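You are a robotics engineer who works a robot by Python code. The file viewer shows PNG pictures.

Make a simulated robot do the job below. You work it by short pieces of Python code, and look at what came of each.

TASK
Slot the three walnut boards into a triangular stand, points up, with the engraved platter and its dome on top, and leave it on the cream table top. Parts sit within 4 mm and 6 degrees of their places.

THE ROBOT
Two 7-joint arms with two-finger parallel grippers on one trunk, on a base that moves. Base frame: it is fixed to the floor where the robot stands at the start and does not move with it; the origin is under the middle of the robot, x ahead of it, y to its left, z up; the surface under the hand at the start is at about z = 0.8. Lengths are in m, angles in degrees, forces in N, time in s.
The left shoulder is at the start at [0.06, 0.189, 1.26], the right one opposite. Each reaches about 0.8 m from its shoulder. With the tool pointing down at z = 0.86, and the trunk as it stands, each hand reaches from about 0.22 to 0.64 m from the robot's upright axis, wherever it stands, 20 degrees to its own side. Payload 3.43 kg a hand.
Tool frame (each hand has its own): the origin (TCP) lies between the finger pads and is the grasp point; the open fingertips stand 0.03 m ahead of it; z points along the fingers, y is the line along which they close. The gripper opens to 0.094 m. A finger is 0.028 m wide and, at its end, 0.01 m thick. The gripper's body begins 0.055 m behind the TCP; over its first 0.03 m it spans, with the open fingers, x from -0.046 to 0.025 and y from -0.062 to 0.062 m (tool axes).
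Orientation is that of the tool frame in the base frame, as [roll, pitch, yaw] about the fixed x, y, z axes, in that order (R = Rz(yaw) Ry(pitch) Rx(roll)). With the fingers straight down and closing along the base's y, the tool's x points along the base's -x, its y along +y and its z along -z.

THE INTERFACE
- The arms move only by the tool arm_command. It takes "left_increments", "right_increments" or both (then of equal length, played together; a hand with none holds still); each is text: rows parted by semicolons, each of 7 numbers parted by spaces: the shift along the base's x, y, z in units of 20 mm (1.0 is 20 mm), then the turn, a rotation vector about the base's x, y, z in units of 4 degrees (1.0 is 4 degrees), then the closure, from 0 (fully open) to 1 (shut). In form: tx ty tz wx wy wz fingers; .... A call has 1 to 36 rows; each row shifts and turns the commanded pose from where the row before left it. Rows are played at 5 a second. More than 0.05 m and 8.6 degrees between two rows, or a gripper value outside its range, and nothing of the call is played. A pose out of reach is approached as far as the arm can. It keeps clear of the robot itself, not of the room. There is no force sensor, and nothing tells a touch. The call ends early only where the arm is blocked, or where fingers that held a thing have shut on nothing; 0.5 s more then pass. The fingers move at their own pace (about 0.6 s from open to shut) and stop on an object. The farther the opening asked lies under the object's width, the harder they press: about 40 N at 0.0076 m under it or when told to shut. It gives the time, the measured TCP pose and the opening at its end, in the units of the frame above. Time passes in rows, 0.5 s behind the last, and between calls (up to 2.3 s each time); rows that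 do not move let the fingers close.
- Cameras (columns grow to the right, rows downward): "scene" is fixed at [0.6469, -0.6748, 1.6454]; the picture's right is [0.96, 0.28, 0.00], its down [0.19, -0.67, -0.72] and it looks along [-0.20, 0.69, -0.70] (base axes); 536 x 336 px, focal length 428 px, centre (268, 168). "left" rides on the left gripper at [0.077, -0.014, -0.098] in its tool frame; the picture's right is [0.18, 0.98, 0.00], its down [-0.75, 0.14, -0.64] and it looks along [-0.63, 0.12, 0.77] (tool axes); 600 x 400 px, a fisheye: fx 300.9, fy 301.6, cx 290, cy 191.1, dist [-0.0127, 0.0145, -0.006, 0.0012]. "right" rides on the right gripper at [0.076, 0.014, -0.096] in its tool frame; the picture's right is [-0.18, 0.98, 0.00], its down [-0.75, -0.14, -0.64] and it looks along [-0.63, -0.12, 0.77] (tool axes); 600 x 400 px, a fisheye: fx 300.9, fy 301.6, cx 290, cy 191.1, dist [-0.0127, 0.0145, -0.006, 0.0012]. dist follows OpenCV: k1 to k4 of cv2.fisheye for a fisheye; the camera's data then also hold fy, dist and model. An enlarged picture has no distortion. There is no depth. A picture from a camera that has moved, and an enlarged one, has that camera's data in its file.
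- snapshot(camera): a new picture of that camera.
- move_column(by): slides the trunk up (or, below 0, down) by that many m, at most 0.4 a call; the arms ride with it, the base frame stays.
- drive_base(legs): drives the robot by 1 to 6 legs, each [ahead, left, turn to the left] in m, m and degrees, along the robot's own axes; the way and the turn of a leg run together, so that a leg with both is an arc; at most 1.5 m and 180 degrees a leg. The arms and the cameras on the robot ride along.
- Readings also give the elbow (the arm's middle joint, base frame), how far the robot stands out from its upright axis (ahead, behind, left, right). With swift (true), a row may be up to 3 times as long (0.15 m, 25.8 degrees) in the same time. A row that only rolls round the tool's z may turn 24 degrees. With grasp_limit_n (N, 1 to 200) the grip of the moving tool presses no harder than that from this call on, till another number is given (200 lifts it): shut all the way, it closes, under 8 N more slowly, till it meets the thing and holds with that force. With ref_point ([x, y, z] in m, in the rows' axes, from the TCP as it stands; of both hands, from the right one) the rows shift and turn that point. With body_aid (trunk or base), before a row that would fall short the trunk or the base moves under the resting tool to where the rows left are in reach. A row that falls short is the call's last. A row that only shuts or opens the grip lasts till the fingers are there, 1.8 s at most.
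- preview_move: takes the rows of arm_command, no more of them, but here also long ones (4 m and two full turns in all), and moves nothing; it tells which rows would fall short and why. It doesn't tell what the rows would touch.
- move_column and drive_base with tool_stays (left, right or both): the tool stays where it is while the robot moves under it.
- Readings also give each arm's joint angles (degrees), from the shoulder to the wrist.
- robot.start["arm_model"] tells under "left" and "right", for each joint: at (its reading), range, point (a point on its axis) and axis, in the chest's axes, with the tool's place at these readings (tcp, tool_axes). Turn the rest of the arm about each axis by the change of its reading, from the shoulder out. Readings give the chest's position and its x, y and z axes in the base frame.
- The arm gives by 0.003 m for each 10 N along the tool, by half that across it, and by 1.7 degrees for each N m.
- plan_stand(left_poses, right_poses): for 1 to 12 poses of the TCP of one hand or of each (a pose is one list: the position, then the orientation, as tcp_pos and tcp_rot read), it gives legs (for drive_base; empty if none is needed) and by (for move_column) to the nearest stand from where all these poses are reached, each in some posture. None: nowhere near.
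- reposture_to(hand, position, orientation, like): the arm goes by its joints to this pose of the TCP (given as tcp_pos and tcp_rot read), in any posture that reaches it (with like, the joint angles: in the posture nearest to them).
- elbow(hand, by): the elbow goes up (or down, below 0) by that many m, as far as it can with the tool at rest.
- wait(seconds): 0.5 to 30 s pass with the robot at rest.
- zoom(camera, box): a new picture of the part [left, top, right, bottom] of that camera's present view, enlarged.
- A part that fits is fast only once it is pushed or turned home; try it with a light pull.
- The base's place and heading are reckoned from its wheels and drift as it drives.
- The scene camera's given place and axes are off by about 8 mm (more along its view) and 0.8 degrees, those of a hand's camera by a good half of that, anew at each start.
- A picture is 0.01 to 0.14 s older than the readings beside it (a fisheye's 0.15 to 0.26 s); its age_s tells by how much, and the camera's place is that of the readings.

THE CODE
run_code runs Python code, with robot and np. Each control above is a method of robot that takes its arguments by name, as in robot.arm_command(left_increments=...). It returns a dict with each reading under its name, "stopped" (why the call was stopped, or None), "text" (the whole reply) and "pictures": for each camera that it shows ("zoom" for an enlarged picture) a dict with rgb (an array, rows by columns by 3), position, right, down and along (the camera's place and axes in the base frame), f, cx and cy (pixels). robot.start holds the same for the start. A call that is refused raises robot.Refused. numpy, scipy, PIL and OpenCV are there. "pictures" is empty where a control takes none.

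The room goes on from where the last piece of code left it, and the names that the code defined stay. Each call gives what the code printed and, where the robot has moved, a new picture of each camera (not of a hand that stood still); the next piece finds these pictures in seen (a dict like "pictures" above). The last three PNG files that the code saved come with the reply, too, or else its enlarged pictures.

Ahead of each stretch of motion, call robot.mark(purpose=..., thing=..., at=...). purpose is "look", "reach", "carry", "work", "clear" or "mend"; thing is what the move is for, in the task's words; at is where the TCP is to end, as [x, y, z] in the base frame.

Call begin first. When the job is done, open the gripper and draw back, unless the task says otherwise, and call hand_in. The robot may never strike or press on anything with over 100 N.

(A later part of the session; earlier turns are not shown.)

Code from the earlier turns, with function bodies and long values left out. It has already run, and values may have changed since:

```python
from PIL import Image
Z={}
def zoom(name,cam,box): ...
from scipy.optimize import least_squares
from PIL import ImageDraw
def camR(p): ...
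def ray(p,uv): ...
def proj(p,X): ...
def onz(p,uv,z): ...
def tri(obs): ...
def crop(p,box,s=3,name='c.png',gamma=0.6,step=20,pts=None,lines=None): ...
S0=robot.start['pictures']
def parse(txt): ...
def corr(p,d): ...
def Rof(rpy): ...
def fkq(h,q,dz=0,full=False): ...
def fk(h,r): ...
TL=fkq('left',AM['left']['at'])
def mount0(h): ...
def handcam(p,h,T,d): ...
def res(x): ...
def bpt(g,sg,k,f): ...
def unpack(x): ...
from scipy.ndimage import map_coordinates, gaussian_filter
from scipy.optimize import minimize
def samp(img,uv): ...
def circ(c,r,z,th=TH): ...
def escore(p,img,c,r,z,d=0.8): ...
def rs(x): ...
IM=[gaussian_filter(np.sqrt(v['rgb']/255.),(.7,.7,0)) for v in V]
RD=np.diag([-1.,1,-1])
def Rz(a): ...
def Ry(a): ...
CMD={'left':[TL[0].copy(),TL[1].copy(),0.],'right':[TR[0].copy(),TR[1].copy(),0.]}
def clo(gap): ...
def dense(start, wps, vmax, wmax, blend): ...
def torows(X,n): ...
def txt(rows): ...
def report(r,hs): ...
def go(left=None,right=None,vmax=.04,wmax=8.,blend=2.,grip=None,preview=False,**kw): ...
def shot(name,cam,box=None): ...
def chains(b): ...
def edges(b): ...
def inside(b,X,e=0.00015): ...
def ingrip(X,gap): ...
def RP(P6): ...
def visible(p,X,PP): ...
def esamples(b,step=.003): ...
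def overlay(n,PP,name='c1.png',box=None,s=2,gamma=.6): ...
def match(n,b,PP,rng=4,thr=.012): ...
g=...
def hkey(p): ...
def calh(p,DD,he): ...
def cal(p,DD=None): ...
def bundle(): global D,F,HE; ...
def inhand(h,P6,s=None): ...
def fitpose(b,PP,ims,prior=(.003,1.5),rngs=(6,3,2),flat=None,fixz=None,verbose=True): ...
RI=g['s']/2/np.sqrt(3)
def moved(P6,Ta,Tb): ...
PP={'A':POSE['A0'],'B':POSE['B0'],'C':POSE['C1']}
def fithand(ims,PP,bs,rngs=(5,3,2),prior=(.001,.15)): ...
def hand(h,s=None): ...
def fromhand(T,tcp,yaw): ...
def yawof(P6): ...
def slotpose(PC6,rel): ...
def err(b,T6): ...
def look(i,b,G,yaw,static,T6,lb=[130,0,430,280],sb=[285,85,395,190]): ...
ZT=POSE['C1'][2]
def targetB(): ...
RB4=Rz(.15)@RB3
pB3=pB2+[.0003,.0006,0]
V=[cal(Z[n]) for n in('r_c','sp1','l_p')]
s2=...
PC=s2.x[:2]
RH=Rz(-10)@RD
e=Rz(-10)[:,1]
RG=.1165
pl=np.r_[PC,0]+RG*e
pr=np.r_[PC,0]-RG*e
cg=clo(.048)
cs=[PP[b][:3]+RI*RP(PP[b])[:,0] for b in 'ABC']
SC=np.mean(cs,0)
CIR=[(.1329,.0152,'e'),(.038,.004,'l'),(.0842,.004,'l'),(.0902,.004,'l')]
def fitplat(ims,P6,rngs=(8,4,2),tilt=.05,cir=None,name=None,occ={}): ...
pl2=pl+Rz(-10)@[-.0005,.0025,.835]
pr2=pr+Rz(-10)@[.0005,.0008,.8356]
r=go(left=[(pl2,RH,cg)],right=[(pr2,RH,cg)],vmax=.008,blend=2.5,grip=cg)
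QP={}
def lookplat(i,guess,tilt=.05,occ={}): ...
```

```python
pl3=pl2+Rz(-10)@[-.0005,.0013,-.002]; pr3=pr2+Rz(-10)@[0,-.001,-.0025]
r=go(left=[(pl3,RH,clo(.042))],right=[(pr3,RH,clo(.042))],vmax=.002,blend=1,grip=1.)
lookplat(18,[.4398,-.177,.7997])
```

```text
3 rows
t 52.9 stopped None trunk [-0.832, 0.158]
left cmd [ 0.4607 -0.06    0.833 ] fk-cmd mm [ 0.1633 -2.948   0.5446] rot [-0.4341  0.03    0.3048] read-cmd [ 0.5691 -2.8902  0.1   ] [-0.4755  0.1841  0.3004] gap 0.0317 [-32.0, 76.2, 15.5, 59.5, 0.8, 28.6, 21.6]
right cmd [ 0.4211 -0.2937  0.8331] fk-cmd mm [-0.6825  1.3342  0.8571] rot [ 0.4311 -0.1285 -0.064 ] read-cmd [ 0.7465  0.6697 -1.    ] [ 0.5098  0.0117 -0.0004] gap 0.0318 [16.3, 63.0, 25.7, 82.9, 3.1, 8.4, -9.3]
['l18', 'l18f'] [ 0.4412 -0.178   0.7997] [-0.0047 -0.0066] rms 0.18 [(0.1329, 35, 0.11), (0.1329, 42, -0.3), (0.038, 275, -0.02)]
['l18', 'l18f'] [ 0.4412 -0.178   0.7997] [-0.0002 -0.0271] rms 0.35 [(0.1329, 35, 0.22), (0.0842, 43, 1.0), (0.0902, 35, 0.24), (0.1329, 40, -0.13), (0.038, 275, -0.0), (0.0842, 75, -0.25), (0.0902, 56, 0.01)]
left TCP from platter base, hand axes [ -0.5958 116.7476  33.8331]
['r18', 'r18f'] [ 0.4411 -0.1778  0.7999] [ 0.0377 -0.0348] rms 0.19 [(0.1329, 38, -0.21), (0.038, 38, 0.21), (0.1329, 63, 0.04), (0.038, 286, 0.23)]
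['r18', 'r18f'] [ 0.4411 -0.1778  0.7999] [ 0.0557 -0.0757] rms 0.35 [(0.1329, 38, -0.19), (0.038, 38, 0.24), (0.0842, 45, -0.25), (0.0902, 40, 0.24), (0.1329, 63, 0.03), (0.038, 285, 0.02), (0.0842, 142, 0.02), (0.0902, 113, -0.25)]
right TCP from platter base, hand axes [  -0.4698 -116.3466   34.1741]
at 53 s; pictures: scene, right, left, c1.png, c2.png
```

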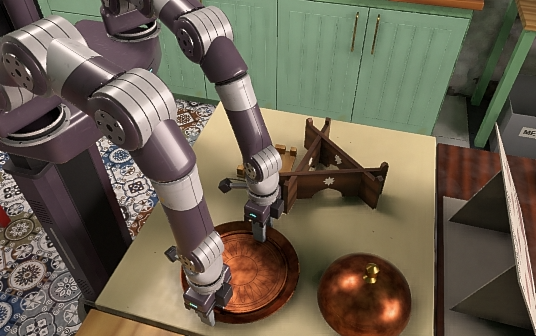

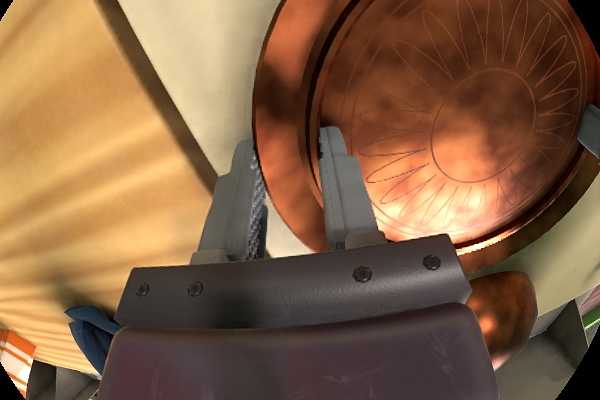

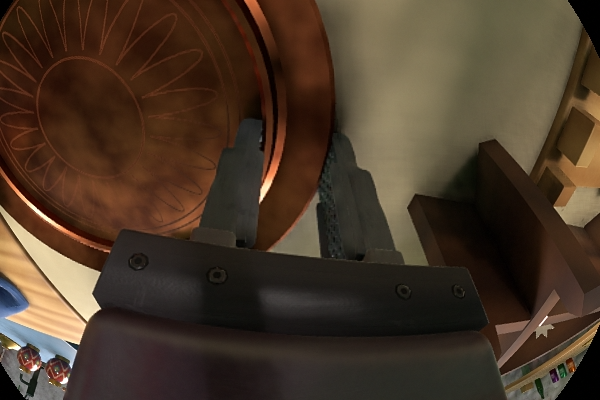

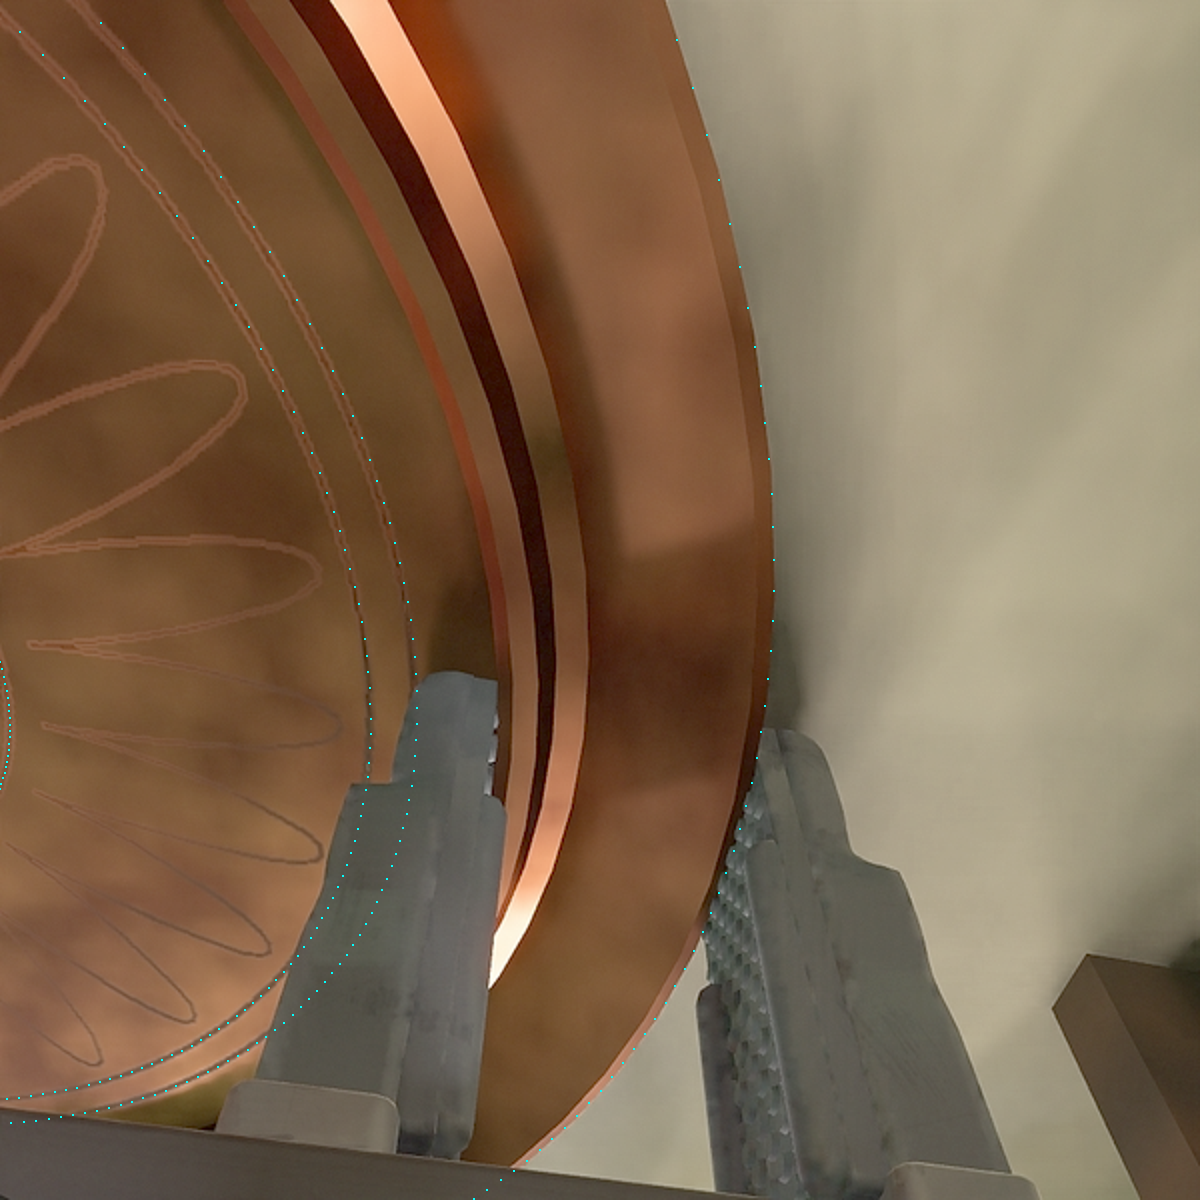

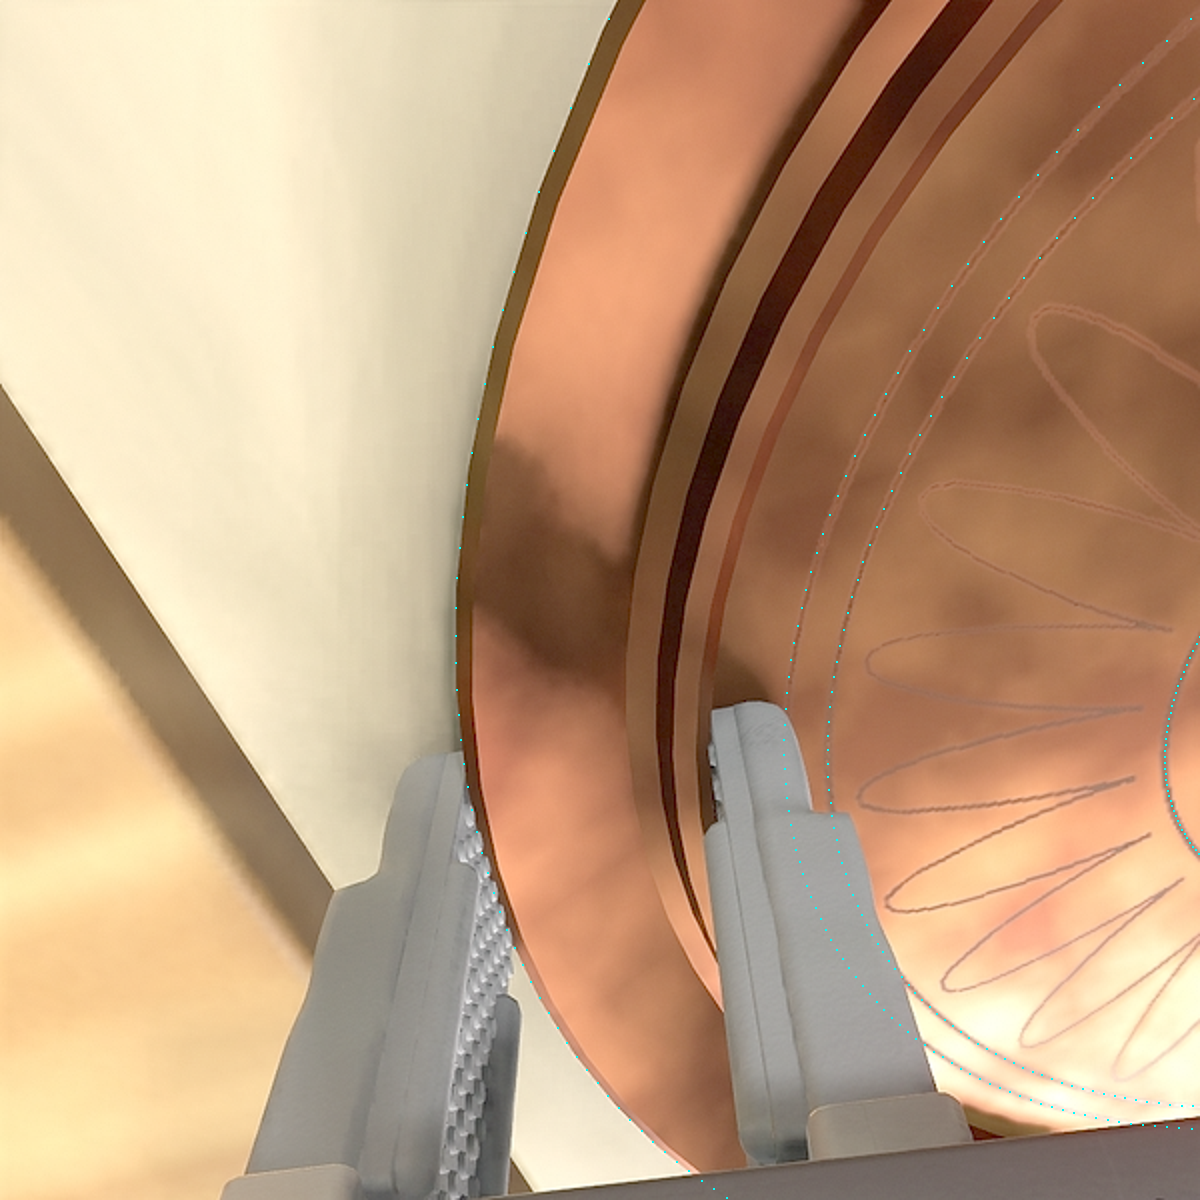

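```python
P0=(QP['left'][:3]+QP['right'][:3])/2; dxy=np.r_[SC[:2]-P0[:2],0]; print(dxy)
def both(ds,**k): return go(left=[(pl3+d,RH,1.) for d in ds],right=[(pr3+d,RH,1.) for d in ds],**k)
up=lambda z: np.array([0,0,z])
both([up(.14),dxy+up(.14),dxy+up(.09)],vmax=.02,preview=True)
robot.mark(purpose='carry',thing='engraved platter',at=(pl3+dxy+up(.09)).tolist())
r=both([up(.02)],vmax=.006,blend=2)
lookplat(19,P0+up(.018),tilt=1.)
```

```text
[0.1291 0.3246 0.    ]
29 rows every row is in reach
6 rows
t 54.4 stopped None trunk [-0.832, 0.158]
left cmd [ 0.4607 -0.06    0.853 ] fk-cmd mm [-1.0677 -1.6244 -0.4684] rot [-0.4118  0.2511  0.5794] read-cmd [-0.1309 -3.1902 -1.3   ] [-0.4255  0.4785  0.6017] gap 0.0317 [-31.9, 72.3, 16.3, 62.6, 1.0, 28.8, 21.6]
right cmd [ 0.4211 -0.2937  0.8531] fk-cmd mm [-1.1604  1.8134 -0.4776] rot [ 0.7456 -0.0314  0.1606] read-cmd [ 0.8465 -0.3303 -1.8   ] [0.8225 0.0588 0.0986] gap 0.0318 [16.4, 59.5, 25.9, 85.5, 4.5, 9.3, -11.0]
['l19', 'l19f'] [ 0.4404 -0.1768  0.8184] [0.0014 0.1286] rms 0.18 [(0.1329, 29, 0.24), (0.1329, 40, -0.32), (0.038, 268, -0.07)]
['l19', 'l19f'] [ 0.4404 -0.1768  0.8184] [ 0.1878 -0.0776] rms 0.34 [(0.1329, 35, 0.18), (0.0842, 44, 0.91), (0.0902, 35, 0.25), (0.1329, 39, -0.27), (0.038, 267, 0.02), (0.0842, 75, -0.24), (0.0902, 56, -0.19)]
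left TCP from platter base, hand axes [ -0.9985 116.871   33.7158]
['r19', 'r19f'] [ 0.44   -0.1771  0.8183] [ 0.0074 -0.1321] rms 0.18 [(0.1329, 38, 0.02), (0.038, 40, 0.01), (0.1329, 63, 0.05), (0.038, 284, 0.01)]
['r19', 'r19f'] [ 0.44   -0.1771  0.8183] [-0.0103 -0.1291] rms 0.32 [(0.1329, 38, 0.02), (0.038, 40, 0.25), (0.0842, 45, -0.23), (0.0902, 41, 0.01), (0.1329, 64, 0.01), (0.038, 280, 0.01), (0.0842, 139, 0.01), (0.0902, 108, -0.24)]
right TCP from platter base, hand axes [   0.2451 -116.5334   34.3751]
at 54 s; pictures: scene, right, left, c1.png, c2.png
```

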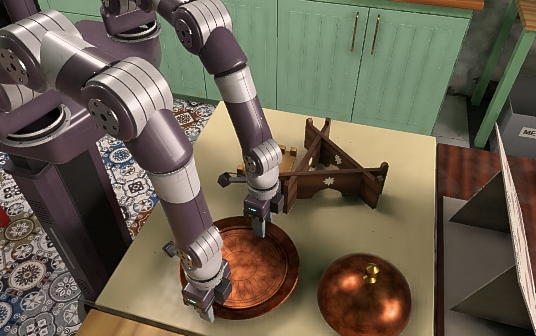

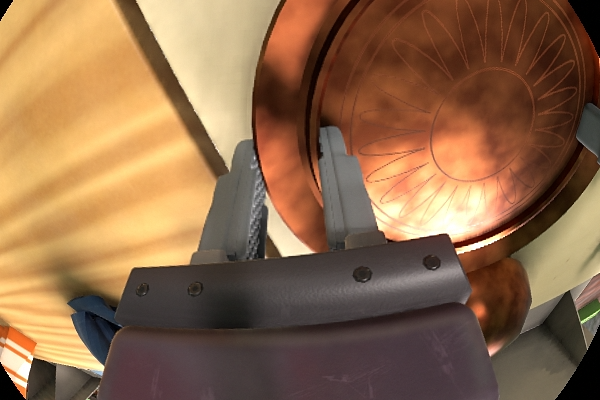

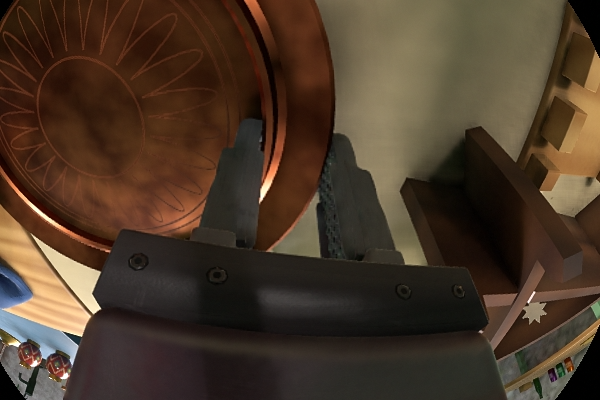

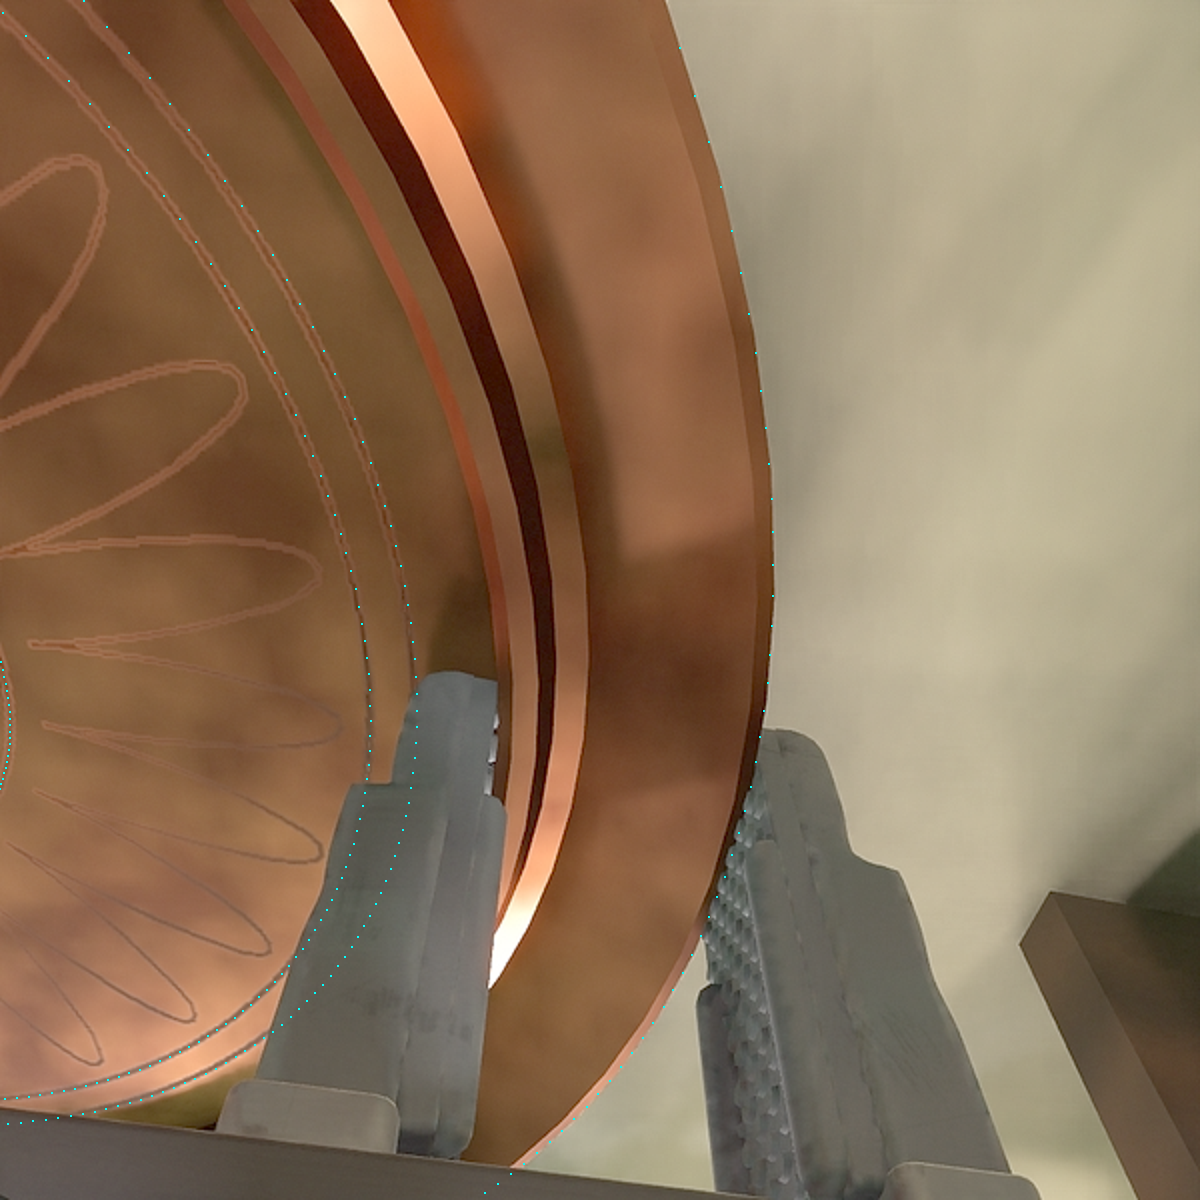

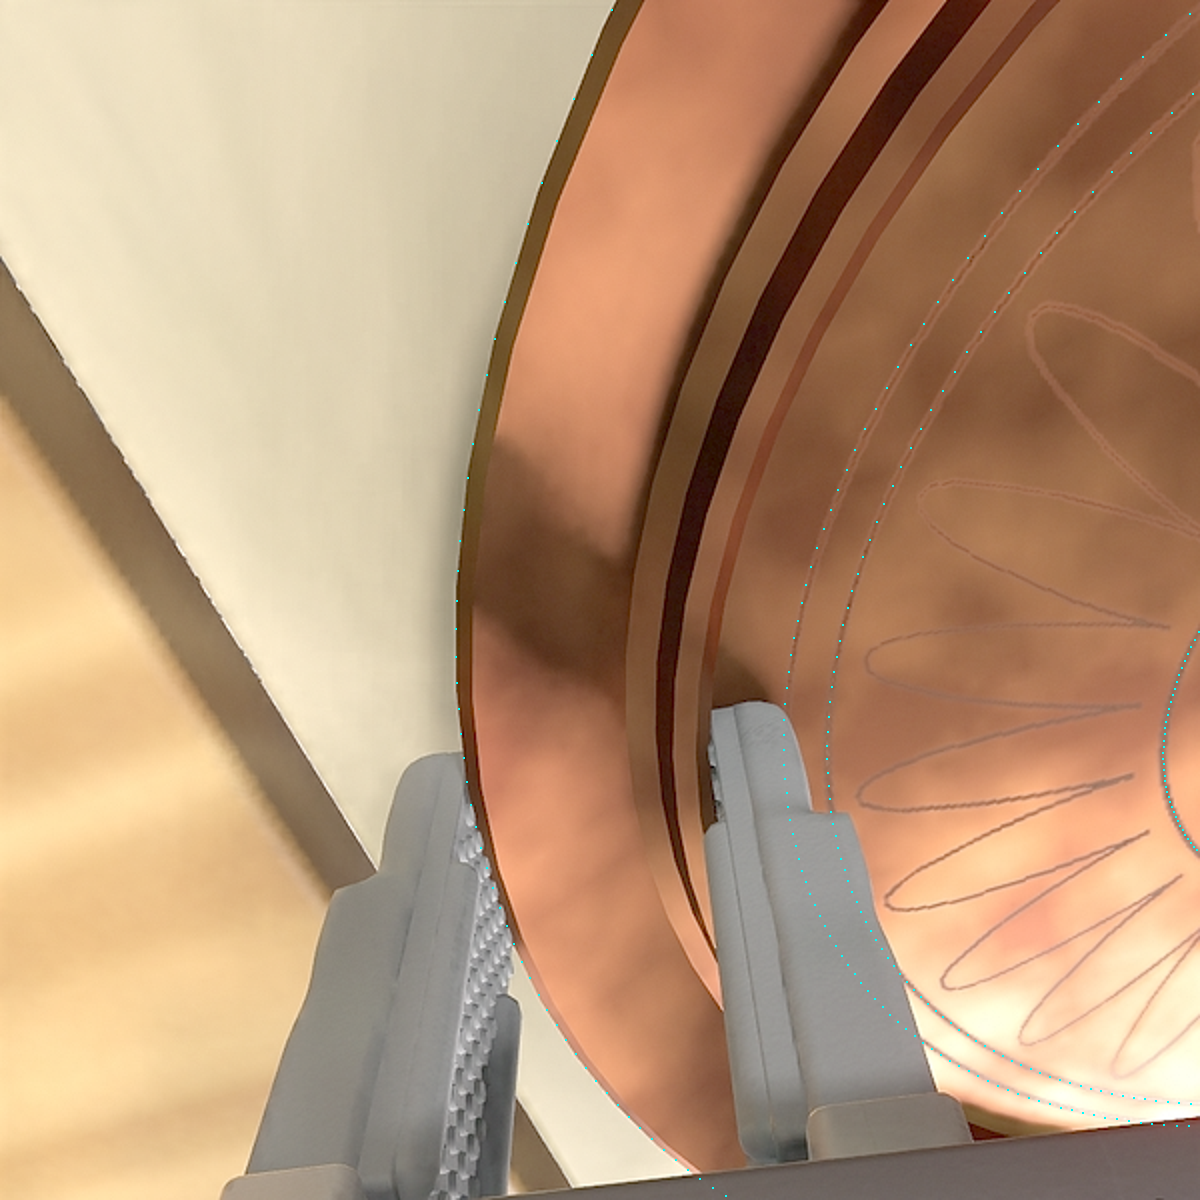

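```python
r=both([up(.142),dxy+up(.142),dxy+up(.112)],vmax=.017,blend=4,grip=1.)
lookplat(20,P0+dxy+up(.111),tilt=1.)
shot('s20','scene',[265,90,400,215])
```

```text
34 rows
t 61.5 stopped None trunk [-0.832, 0.158]
left cmd [0.5898 0.2646 0.945 ] fk-cmd mm [-1.282  -3.0046  0.2279] rot [-0.7398 -0.0101  0.2845] read-cmd [ 0.0867 -1.3635 -2.6   ] [-0.7711  0.2354  0.3007] gap 0.0317 [8.1, 70.4, 8.8, 53.8, 1.0, 47.1, -18.5]
right cmd [0.5501 0.0309 0.9451] fk-cmd mm [-2.309   1.1943 -0.1659] rot [ 0.2084 -0.1151  0.0643] read-cmd [ 0.8641  1.7964 -2.6   ] [ 0.2143  0.0638 -0.0002] gap 0.0318 [-24.3, 71.6, 6.6, 54.8, 0.2, 46.8, 34.1]
['l20', 'l20f'] [0.5691 0.1463 0.9109] [0.172  0.0451] rms 0.15 [(0.1329, 35, 0.08), (0.038, 8, -0.01), (0.1329, 40, -0.22), (0.038, 290, 0.0)]
['l20', 'l20f'] [0.5691 0.1463 0.9109] [ 0.3653 -0.0834] rms 0.31 [(0.1329, 35, 0.3), (0.038, 3, 0.34), (0.0842, 43, -0.15), (0.0902, 35, -0.16), (0.1329, 40, -0.21), (0.038, 291, 0.01), (0.0842, 76, -0.2), (0.0902, 44, 0.03)]
left TCP from platter base, hand axes [ -0.8762 117.1315  33.5324]
['r20', 'r20f'] [0.568  0.1467 0.9106] [ 0.1637 -0.178 ] rms 0.18 [(0.1329, 38, -0.04), (0.038, 38, 0.01), (0.1329, 63, 0.02), (0.038, 278, 0.01)]
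['r20', 'r20f'] [0.568  0.1467 0.9107] [ 0.1309 -0.0928] rms 0.31 [(0.1329, 38, -0.0), (0.038, 38, 0.04), (0.0842, 45, 0.31), (0.0902, 41, -0.19), (0.1329, 63, 0.23), (0.038, 276, 0.02), (0.0842, 148, 0.01), (0.0902, 112, -0.23)]
right TCP from platter base, hand axes [   0.1095 -116.2625   34.5782]
at 62 s; pictures: scene, right, left, c1.png, c2.png
```

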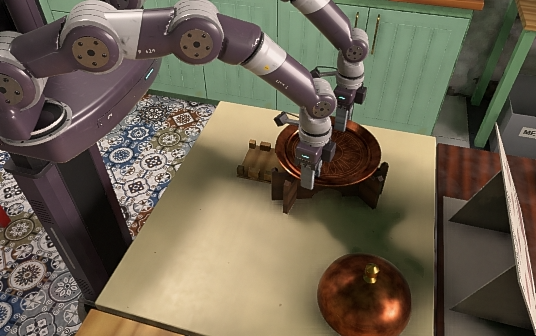

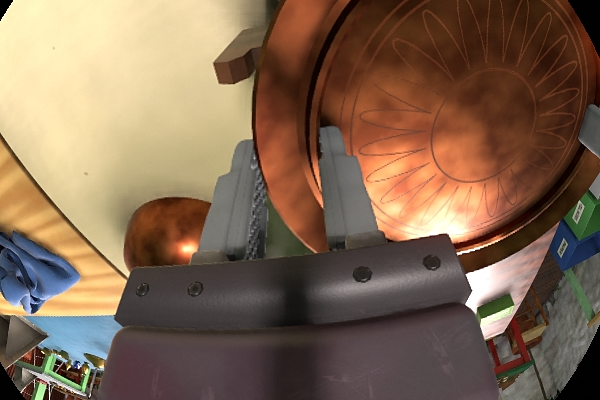

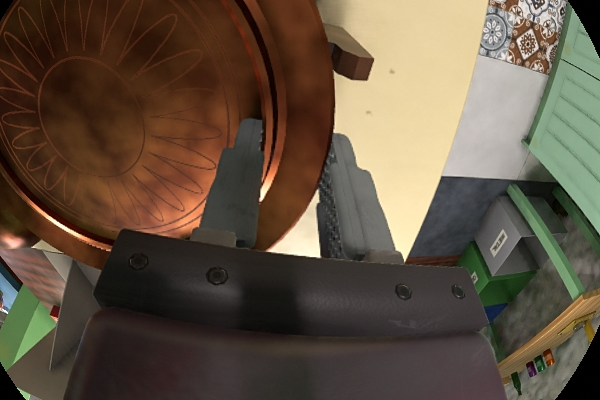

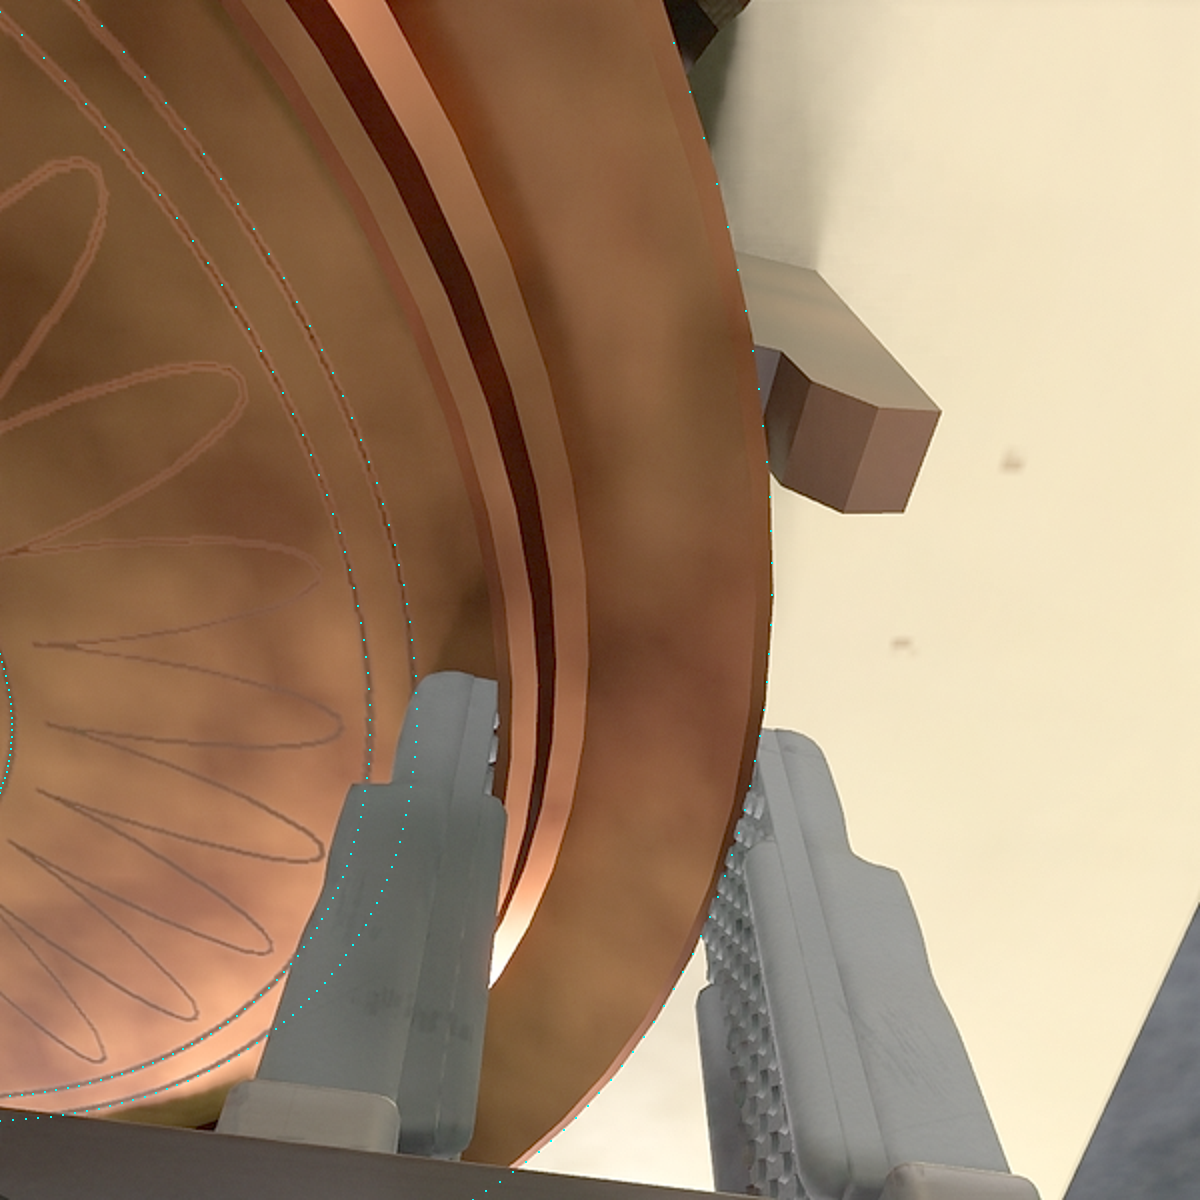

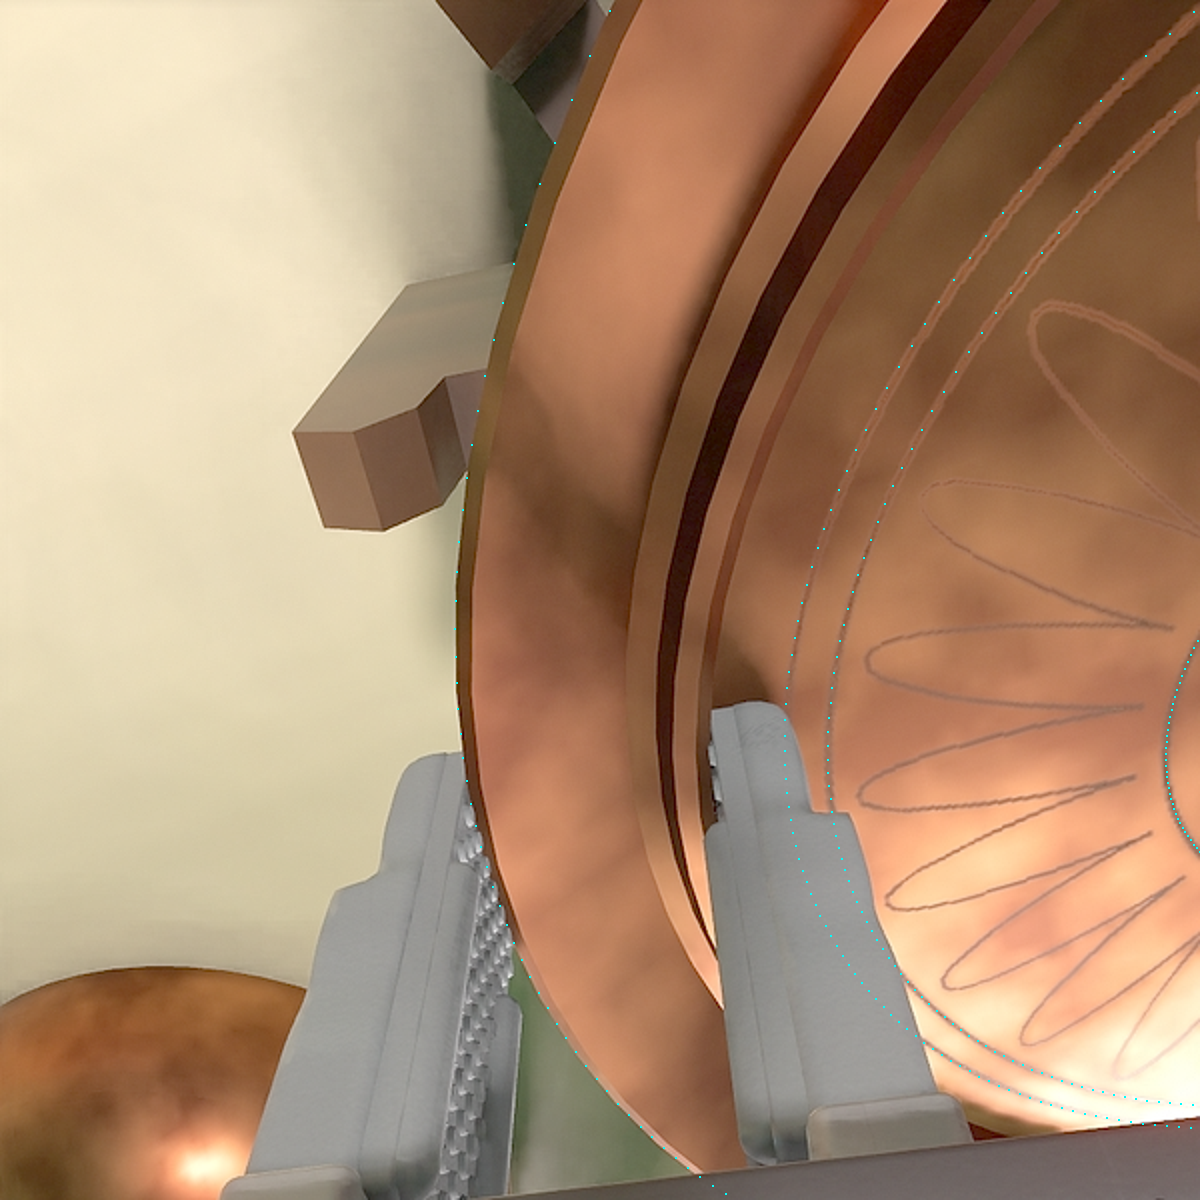

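```python
def shift(n,b,sg,pts):
    X=np.array([PP[b][:3]+RP(PP[b])@bpt(g,sg,*k.split()) for k in pts]); uv=np.array(list(pts.values()))/2; p=cal(Z[n])
    s=least_squares(lambda x:(proj(p,X+x)-uv).ravel(),np.zeros(3),x_scale=.001); print(n,s.x*1000,np.abs(s.fun).max()); return s.x
a=shift('l20','C',1,{'so n':(942,410),'so f':(904,512),'ap n':(878,407),'ap f':(844,512),'si n':(813,381),'tb n':(781,350),'bot n':(817,270)})
b_=shift('r20','C',-1,{'so n':(293,432),'so f':(325,527),'ap n':(355,431),'ap f':(384,531),'si n':(417,408),'si f':(443,503),'tb n':(446,377),'bot n':(408,285)})
print('left',(QP['left'][:3]-a-SC)*1000,'right',(QP['right'][:3]-b_-SC)*1000)
Q=fitplat(['s20'],QP['left'],cir=CIR[:2],rngs=(4,2),tilt=.2,name='c1.png'); print((Q[:3]-SC)*1000)
overlay('s20',PP,'c2.png')
shot('sd20','scene',[305,240,425,336])
```

```text
l20 [-0.4921 -0.3537 -2.1944] 0.7129644806797728
r20 [-1.6312 -0.4762 -2.7481] 1.0517234030142504
left [ -0.6394  -0.0285 112.2432] right [ -0.6407   0.5147 112.5157]
['s20'] [0.5699 0.1474 0.9106] [0.0178 0.1166] rms 0.21 [(0.1329, 186, -0.01), (0.038, 77, 0.16)]
[ -0.3605   0.7633 109.7287]
at 62 s; pictures: c1.png, c2.png
```

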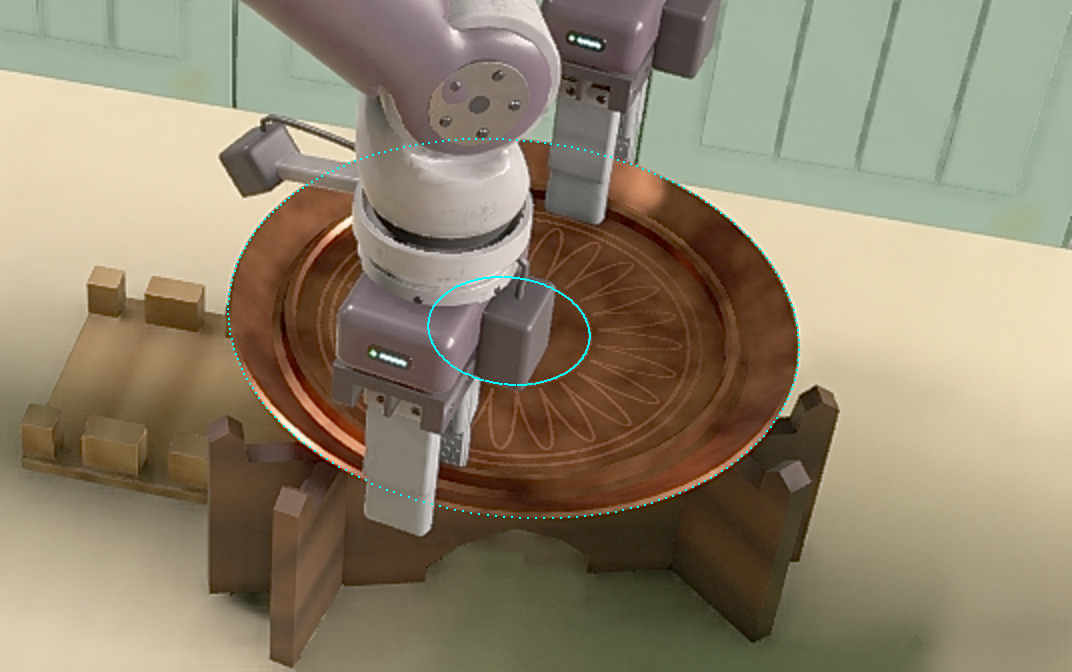

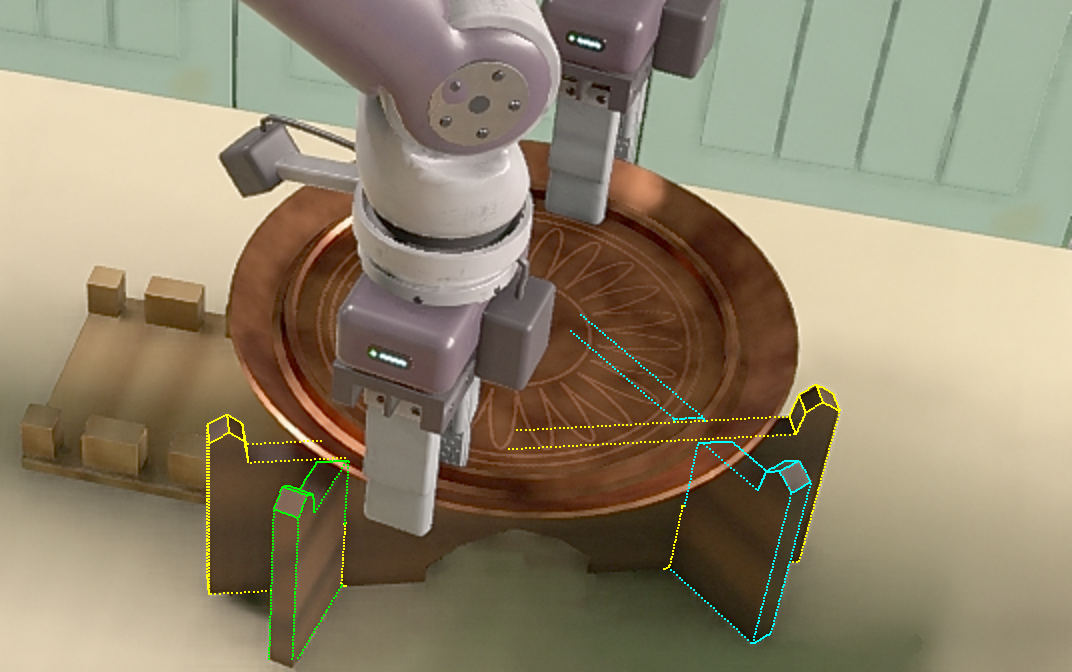

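```python
dxy2=dxy+[.0005,-.0003,0]
r=both([dxy2+up(.09)],vmax=.005,blend=2.5)
lookplat(21,np.r_[SC[:2],ZT+.089],tilt=.3)
shot('s21','scene',[265,90,400,215])
Q=fitplat(['s21'],QP['left'],cir=CIR[:2],rngs=(4,2),tilt=.2,name='c1.png',occ=PP); print((Q[:3]-SC)*1000)
crop(Z['sd20'],(0,0,536,336),2,'c2.png')
crop(Z['sd'],(180,50,380,230),5,'c3.png')
```

```text
7 rows
t 63.1 stopped None trunk [-0.832, 0.158]
left cmd [0.5903 0.2643 0.923 ] fk-cmd mm [-0.0306 -1.9088  1.5695] rot [-0.5764 -0.0863  0.3529] read-cmd [ 2.5867 -2.6635  0.7   ] [-0.7068  0.0218  0.1994] gap 0.0317 [8.1, 74.1, 8.4, 50.9, 0.8, 46.6, -18.3]
right cmd [0.5506 0.0306 0.9231] fk-cmd mm [-0.5799  2.4956  1.5035] rot [ 0.2898 -0.2977 -0.0367] read-cmd [1.0641 3.0964 0.4   ] [ 0.081  -0.1159 -0.0999] gap 0.0318 [-24.3, 75.3, 6.2, 51.8, 0.2, 46.3, 34.2]
['l21', 'l21f'] [0.5709 0.1472 0.8903] [ 0.0839 -0.0723] rms 0.15 [(0.1329, 35, 0.2), (0.038, 4, -0.19), (0.1329, 42, -0.23), (0.038, 281, -0.01)]
['l21', 'l21f'] [0.5708 0.1471 0.8903] [ 0.2953 -0.16  ] rms 0.31 [(0.1329, 35, 0.37), (0.0842, 44, -0.13), (0.0902, 35, -0.83), (0.1329, 43, 0.06), (0.038, 281, 0.01), (0.0842, 66, -0.19), (0.0902, 45, 0.05)]
left TCP from platter base, hand axes [ -0.7874 117.0221  33.605 ]
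['r21', 'r21f'] [0.5706 0.1476 0.8905] [ 0.1666 -0.2276] rms 0.20 [(0.1329, 38, -0.09), (0.038, 38, 0.11), (0.1329, 63, 0.09), (0.038, 278, 0.0)]
['r21', 'r21f'] [0.5706 0.1476 0.8904] [ 0.1424 -0.2307] rms 0.32 [(0.1329, 38, -0.01), (0.038, 38, 0.23), (0.0842, 45, 0.03), (0.0902, 40, 0.01), (0.1329, 64, 0.01), (0.038, 275, 0.01), (0.0842, 145, 0.0), (0.0902, 112, -0.25)]
right TCP from platter base, hand axes [  -0.2503 -116.2576   34.5298]
['s21'] [0.5716 0.1481 0.8901] [ 0.0844 -0.0551] rms 0.19 [(0.1329, 178, -0.01), (0.038, 73, -0.01)]
[ 1.3446  1.4928 89.2256]
at 63 s; pictures: scene, right, left, c1.png, c2.png, c3.png
```

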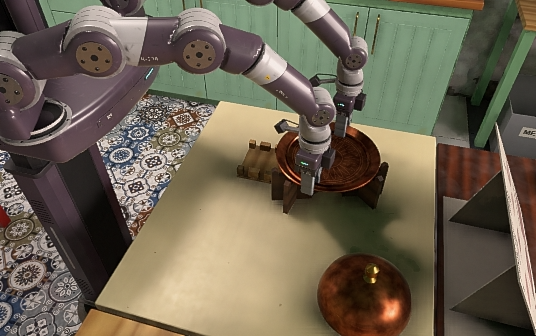

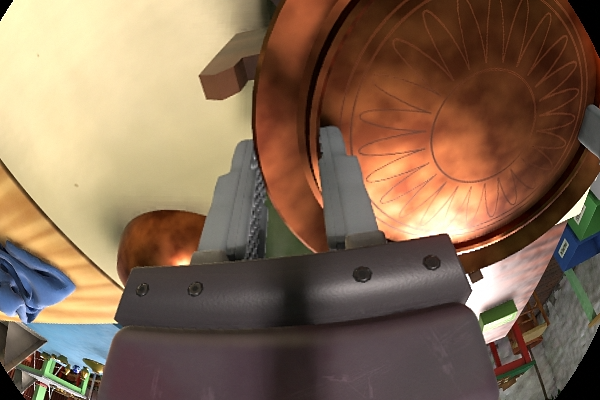

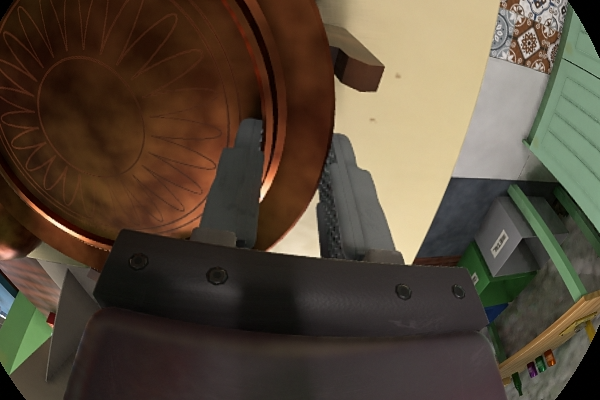

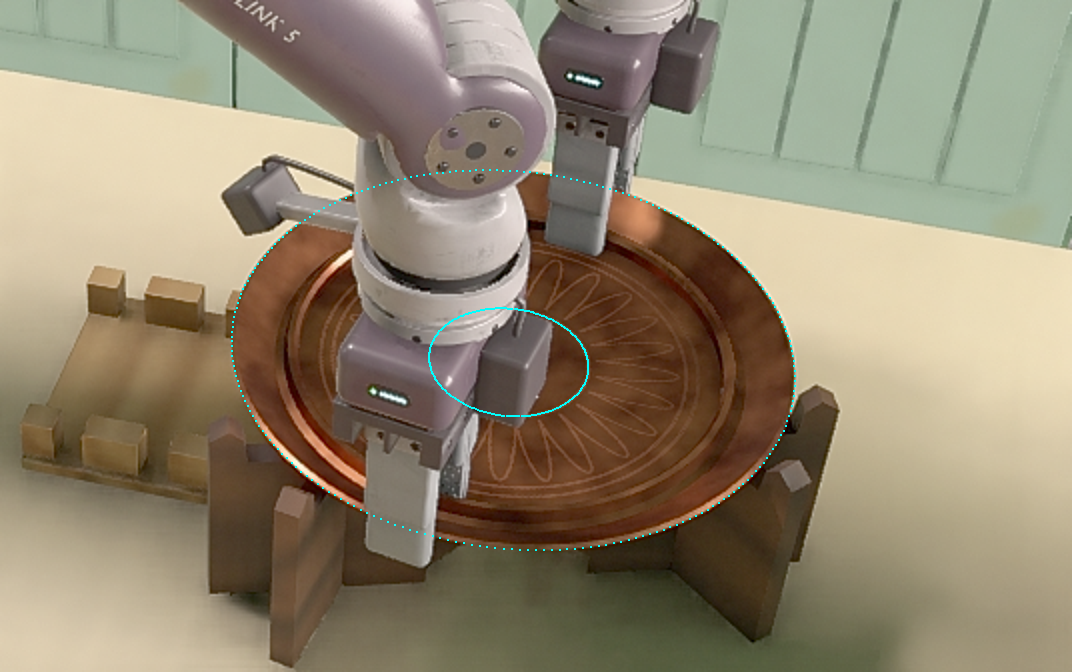

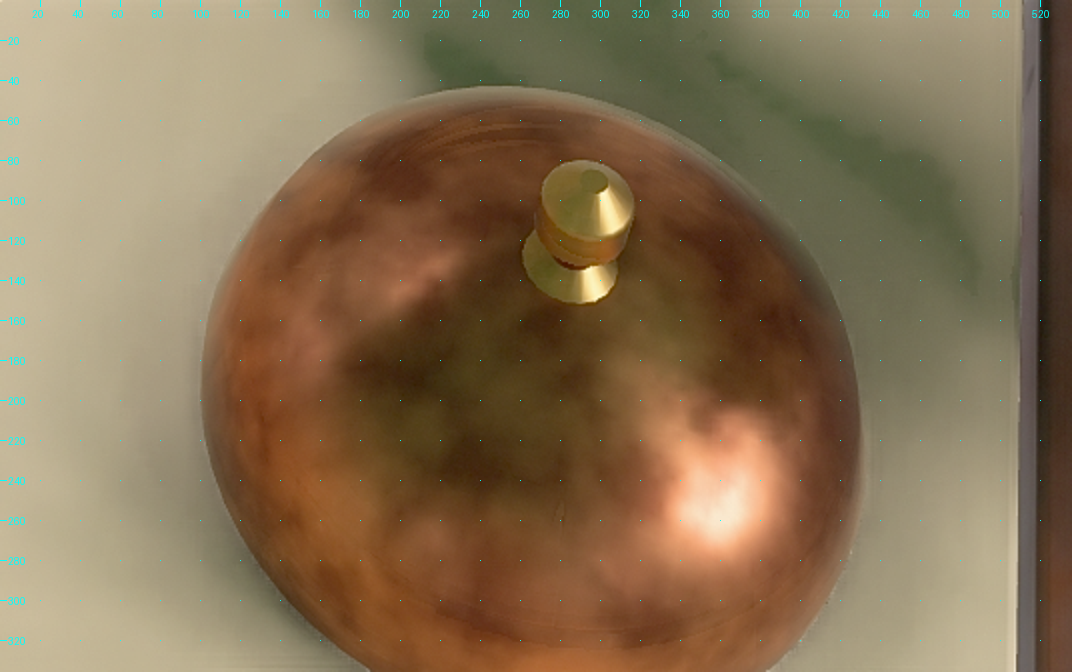

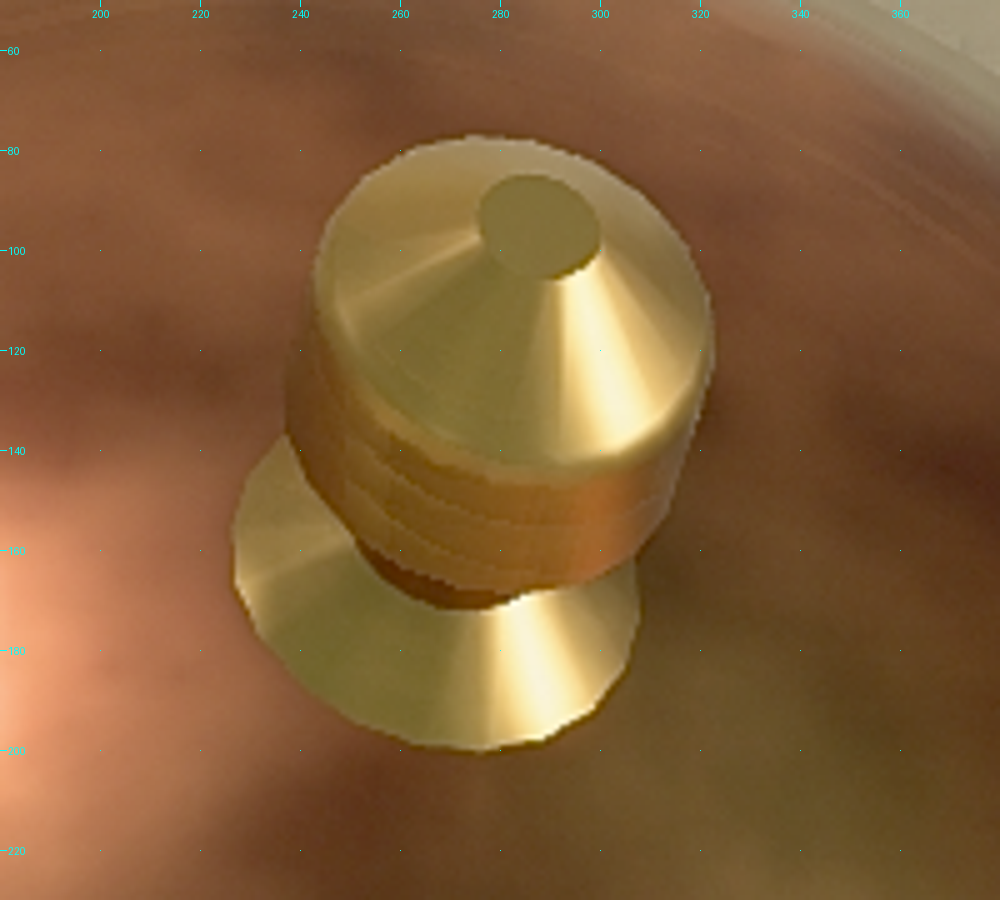

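```python
Z['l0']=dict(S0['left'],hand='left',T=TL)
crop(Z['l0'],(20,200,80,255),14,'c1.png',step=5)
K,e_=tri([(cal(Z['sd']),(279,122)),(cal(Z['l0']),(43,231))]); print(K,e_)
ps=cal(Z['sd'])
def zaxis(p,uv,xy):
    o,d=ray(p,uv); t=((xy-o[:2])@d[:2])/(d[:2]@d[:2]); return o+t*d
for n,uv in dict(top=(288,95.5),cyl_top=(283,111),cyl_bot=(276.5,134),base=(267,165)).items(): print(n,zaxis(ps,uv,K[:2]))
print('dia',np.linalg.norm(onz(ps,(243,106),K[2]+.005)-onz(ps,(323,116),K[2]+.005)))
# base circle of the dome from low views
A_=[onz(cal(Z['r_p1']),uv,ZT) for uv in[(240,598),(330,527),(440,489),(560,478)]]+[onz(cal(Z['r20']),uv,ZT) for uv in[(5,502),(85,483),(150,494)]]+[onz(cal(Z['sd20']),uv,ZT) for uv in[(100,195),(130,283),(185,334),(385,334),(432,230)]]
A_=np.array(A_); s=least_squares(lambda x:np.linalg.norm(A_[:,:2]-x[:2],axis=1)-x[2],[.71,-.18,.1]); print(s.x,s.fun*1000)
```

```text
[ 0.7168 -0.1696  0.9093] [np.float64(0.3), np.float64(0.3)]
top [ 0.7174 -0.1697  0.9256]
cyl_top [ 0.7173 -0.1697  0.9164]
cyl_bot [ 0.7174 -0.1697  0.9027]
base [ 0.7174 -0.1697  0.8835]
dia 0.02586838508133918
[ 0.7175 -0.1699  0.1004] [ 0.359   0.4491 -0.405  -1.3359  0.2895  1.1274 -0.1963 -0.313   0.2688 -0.0851 -0.6549  0.4963]
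at 63 s; pictures: c1.png
```

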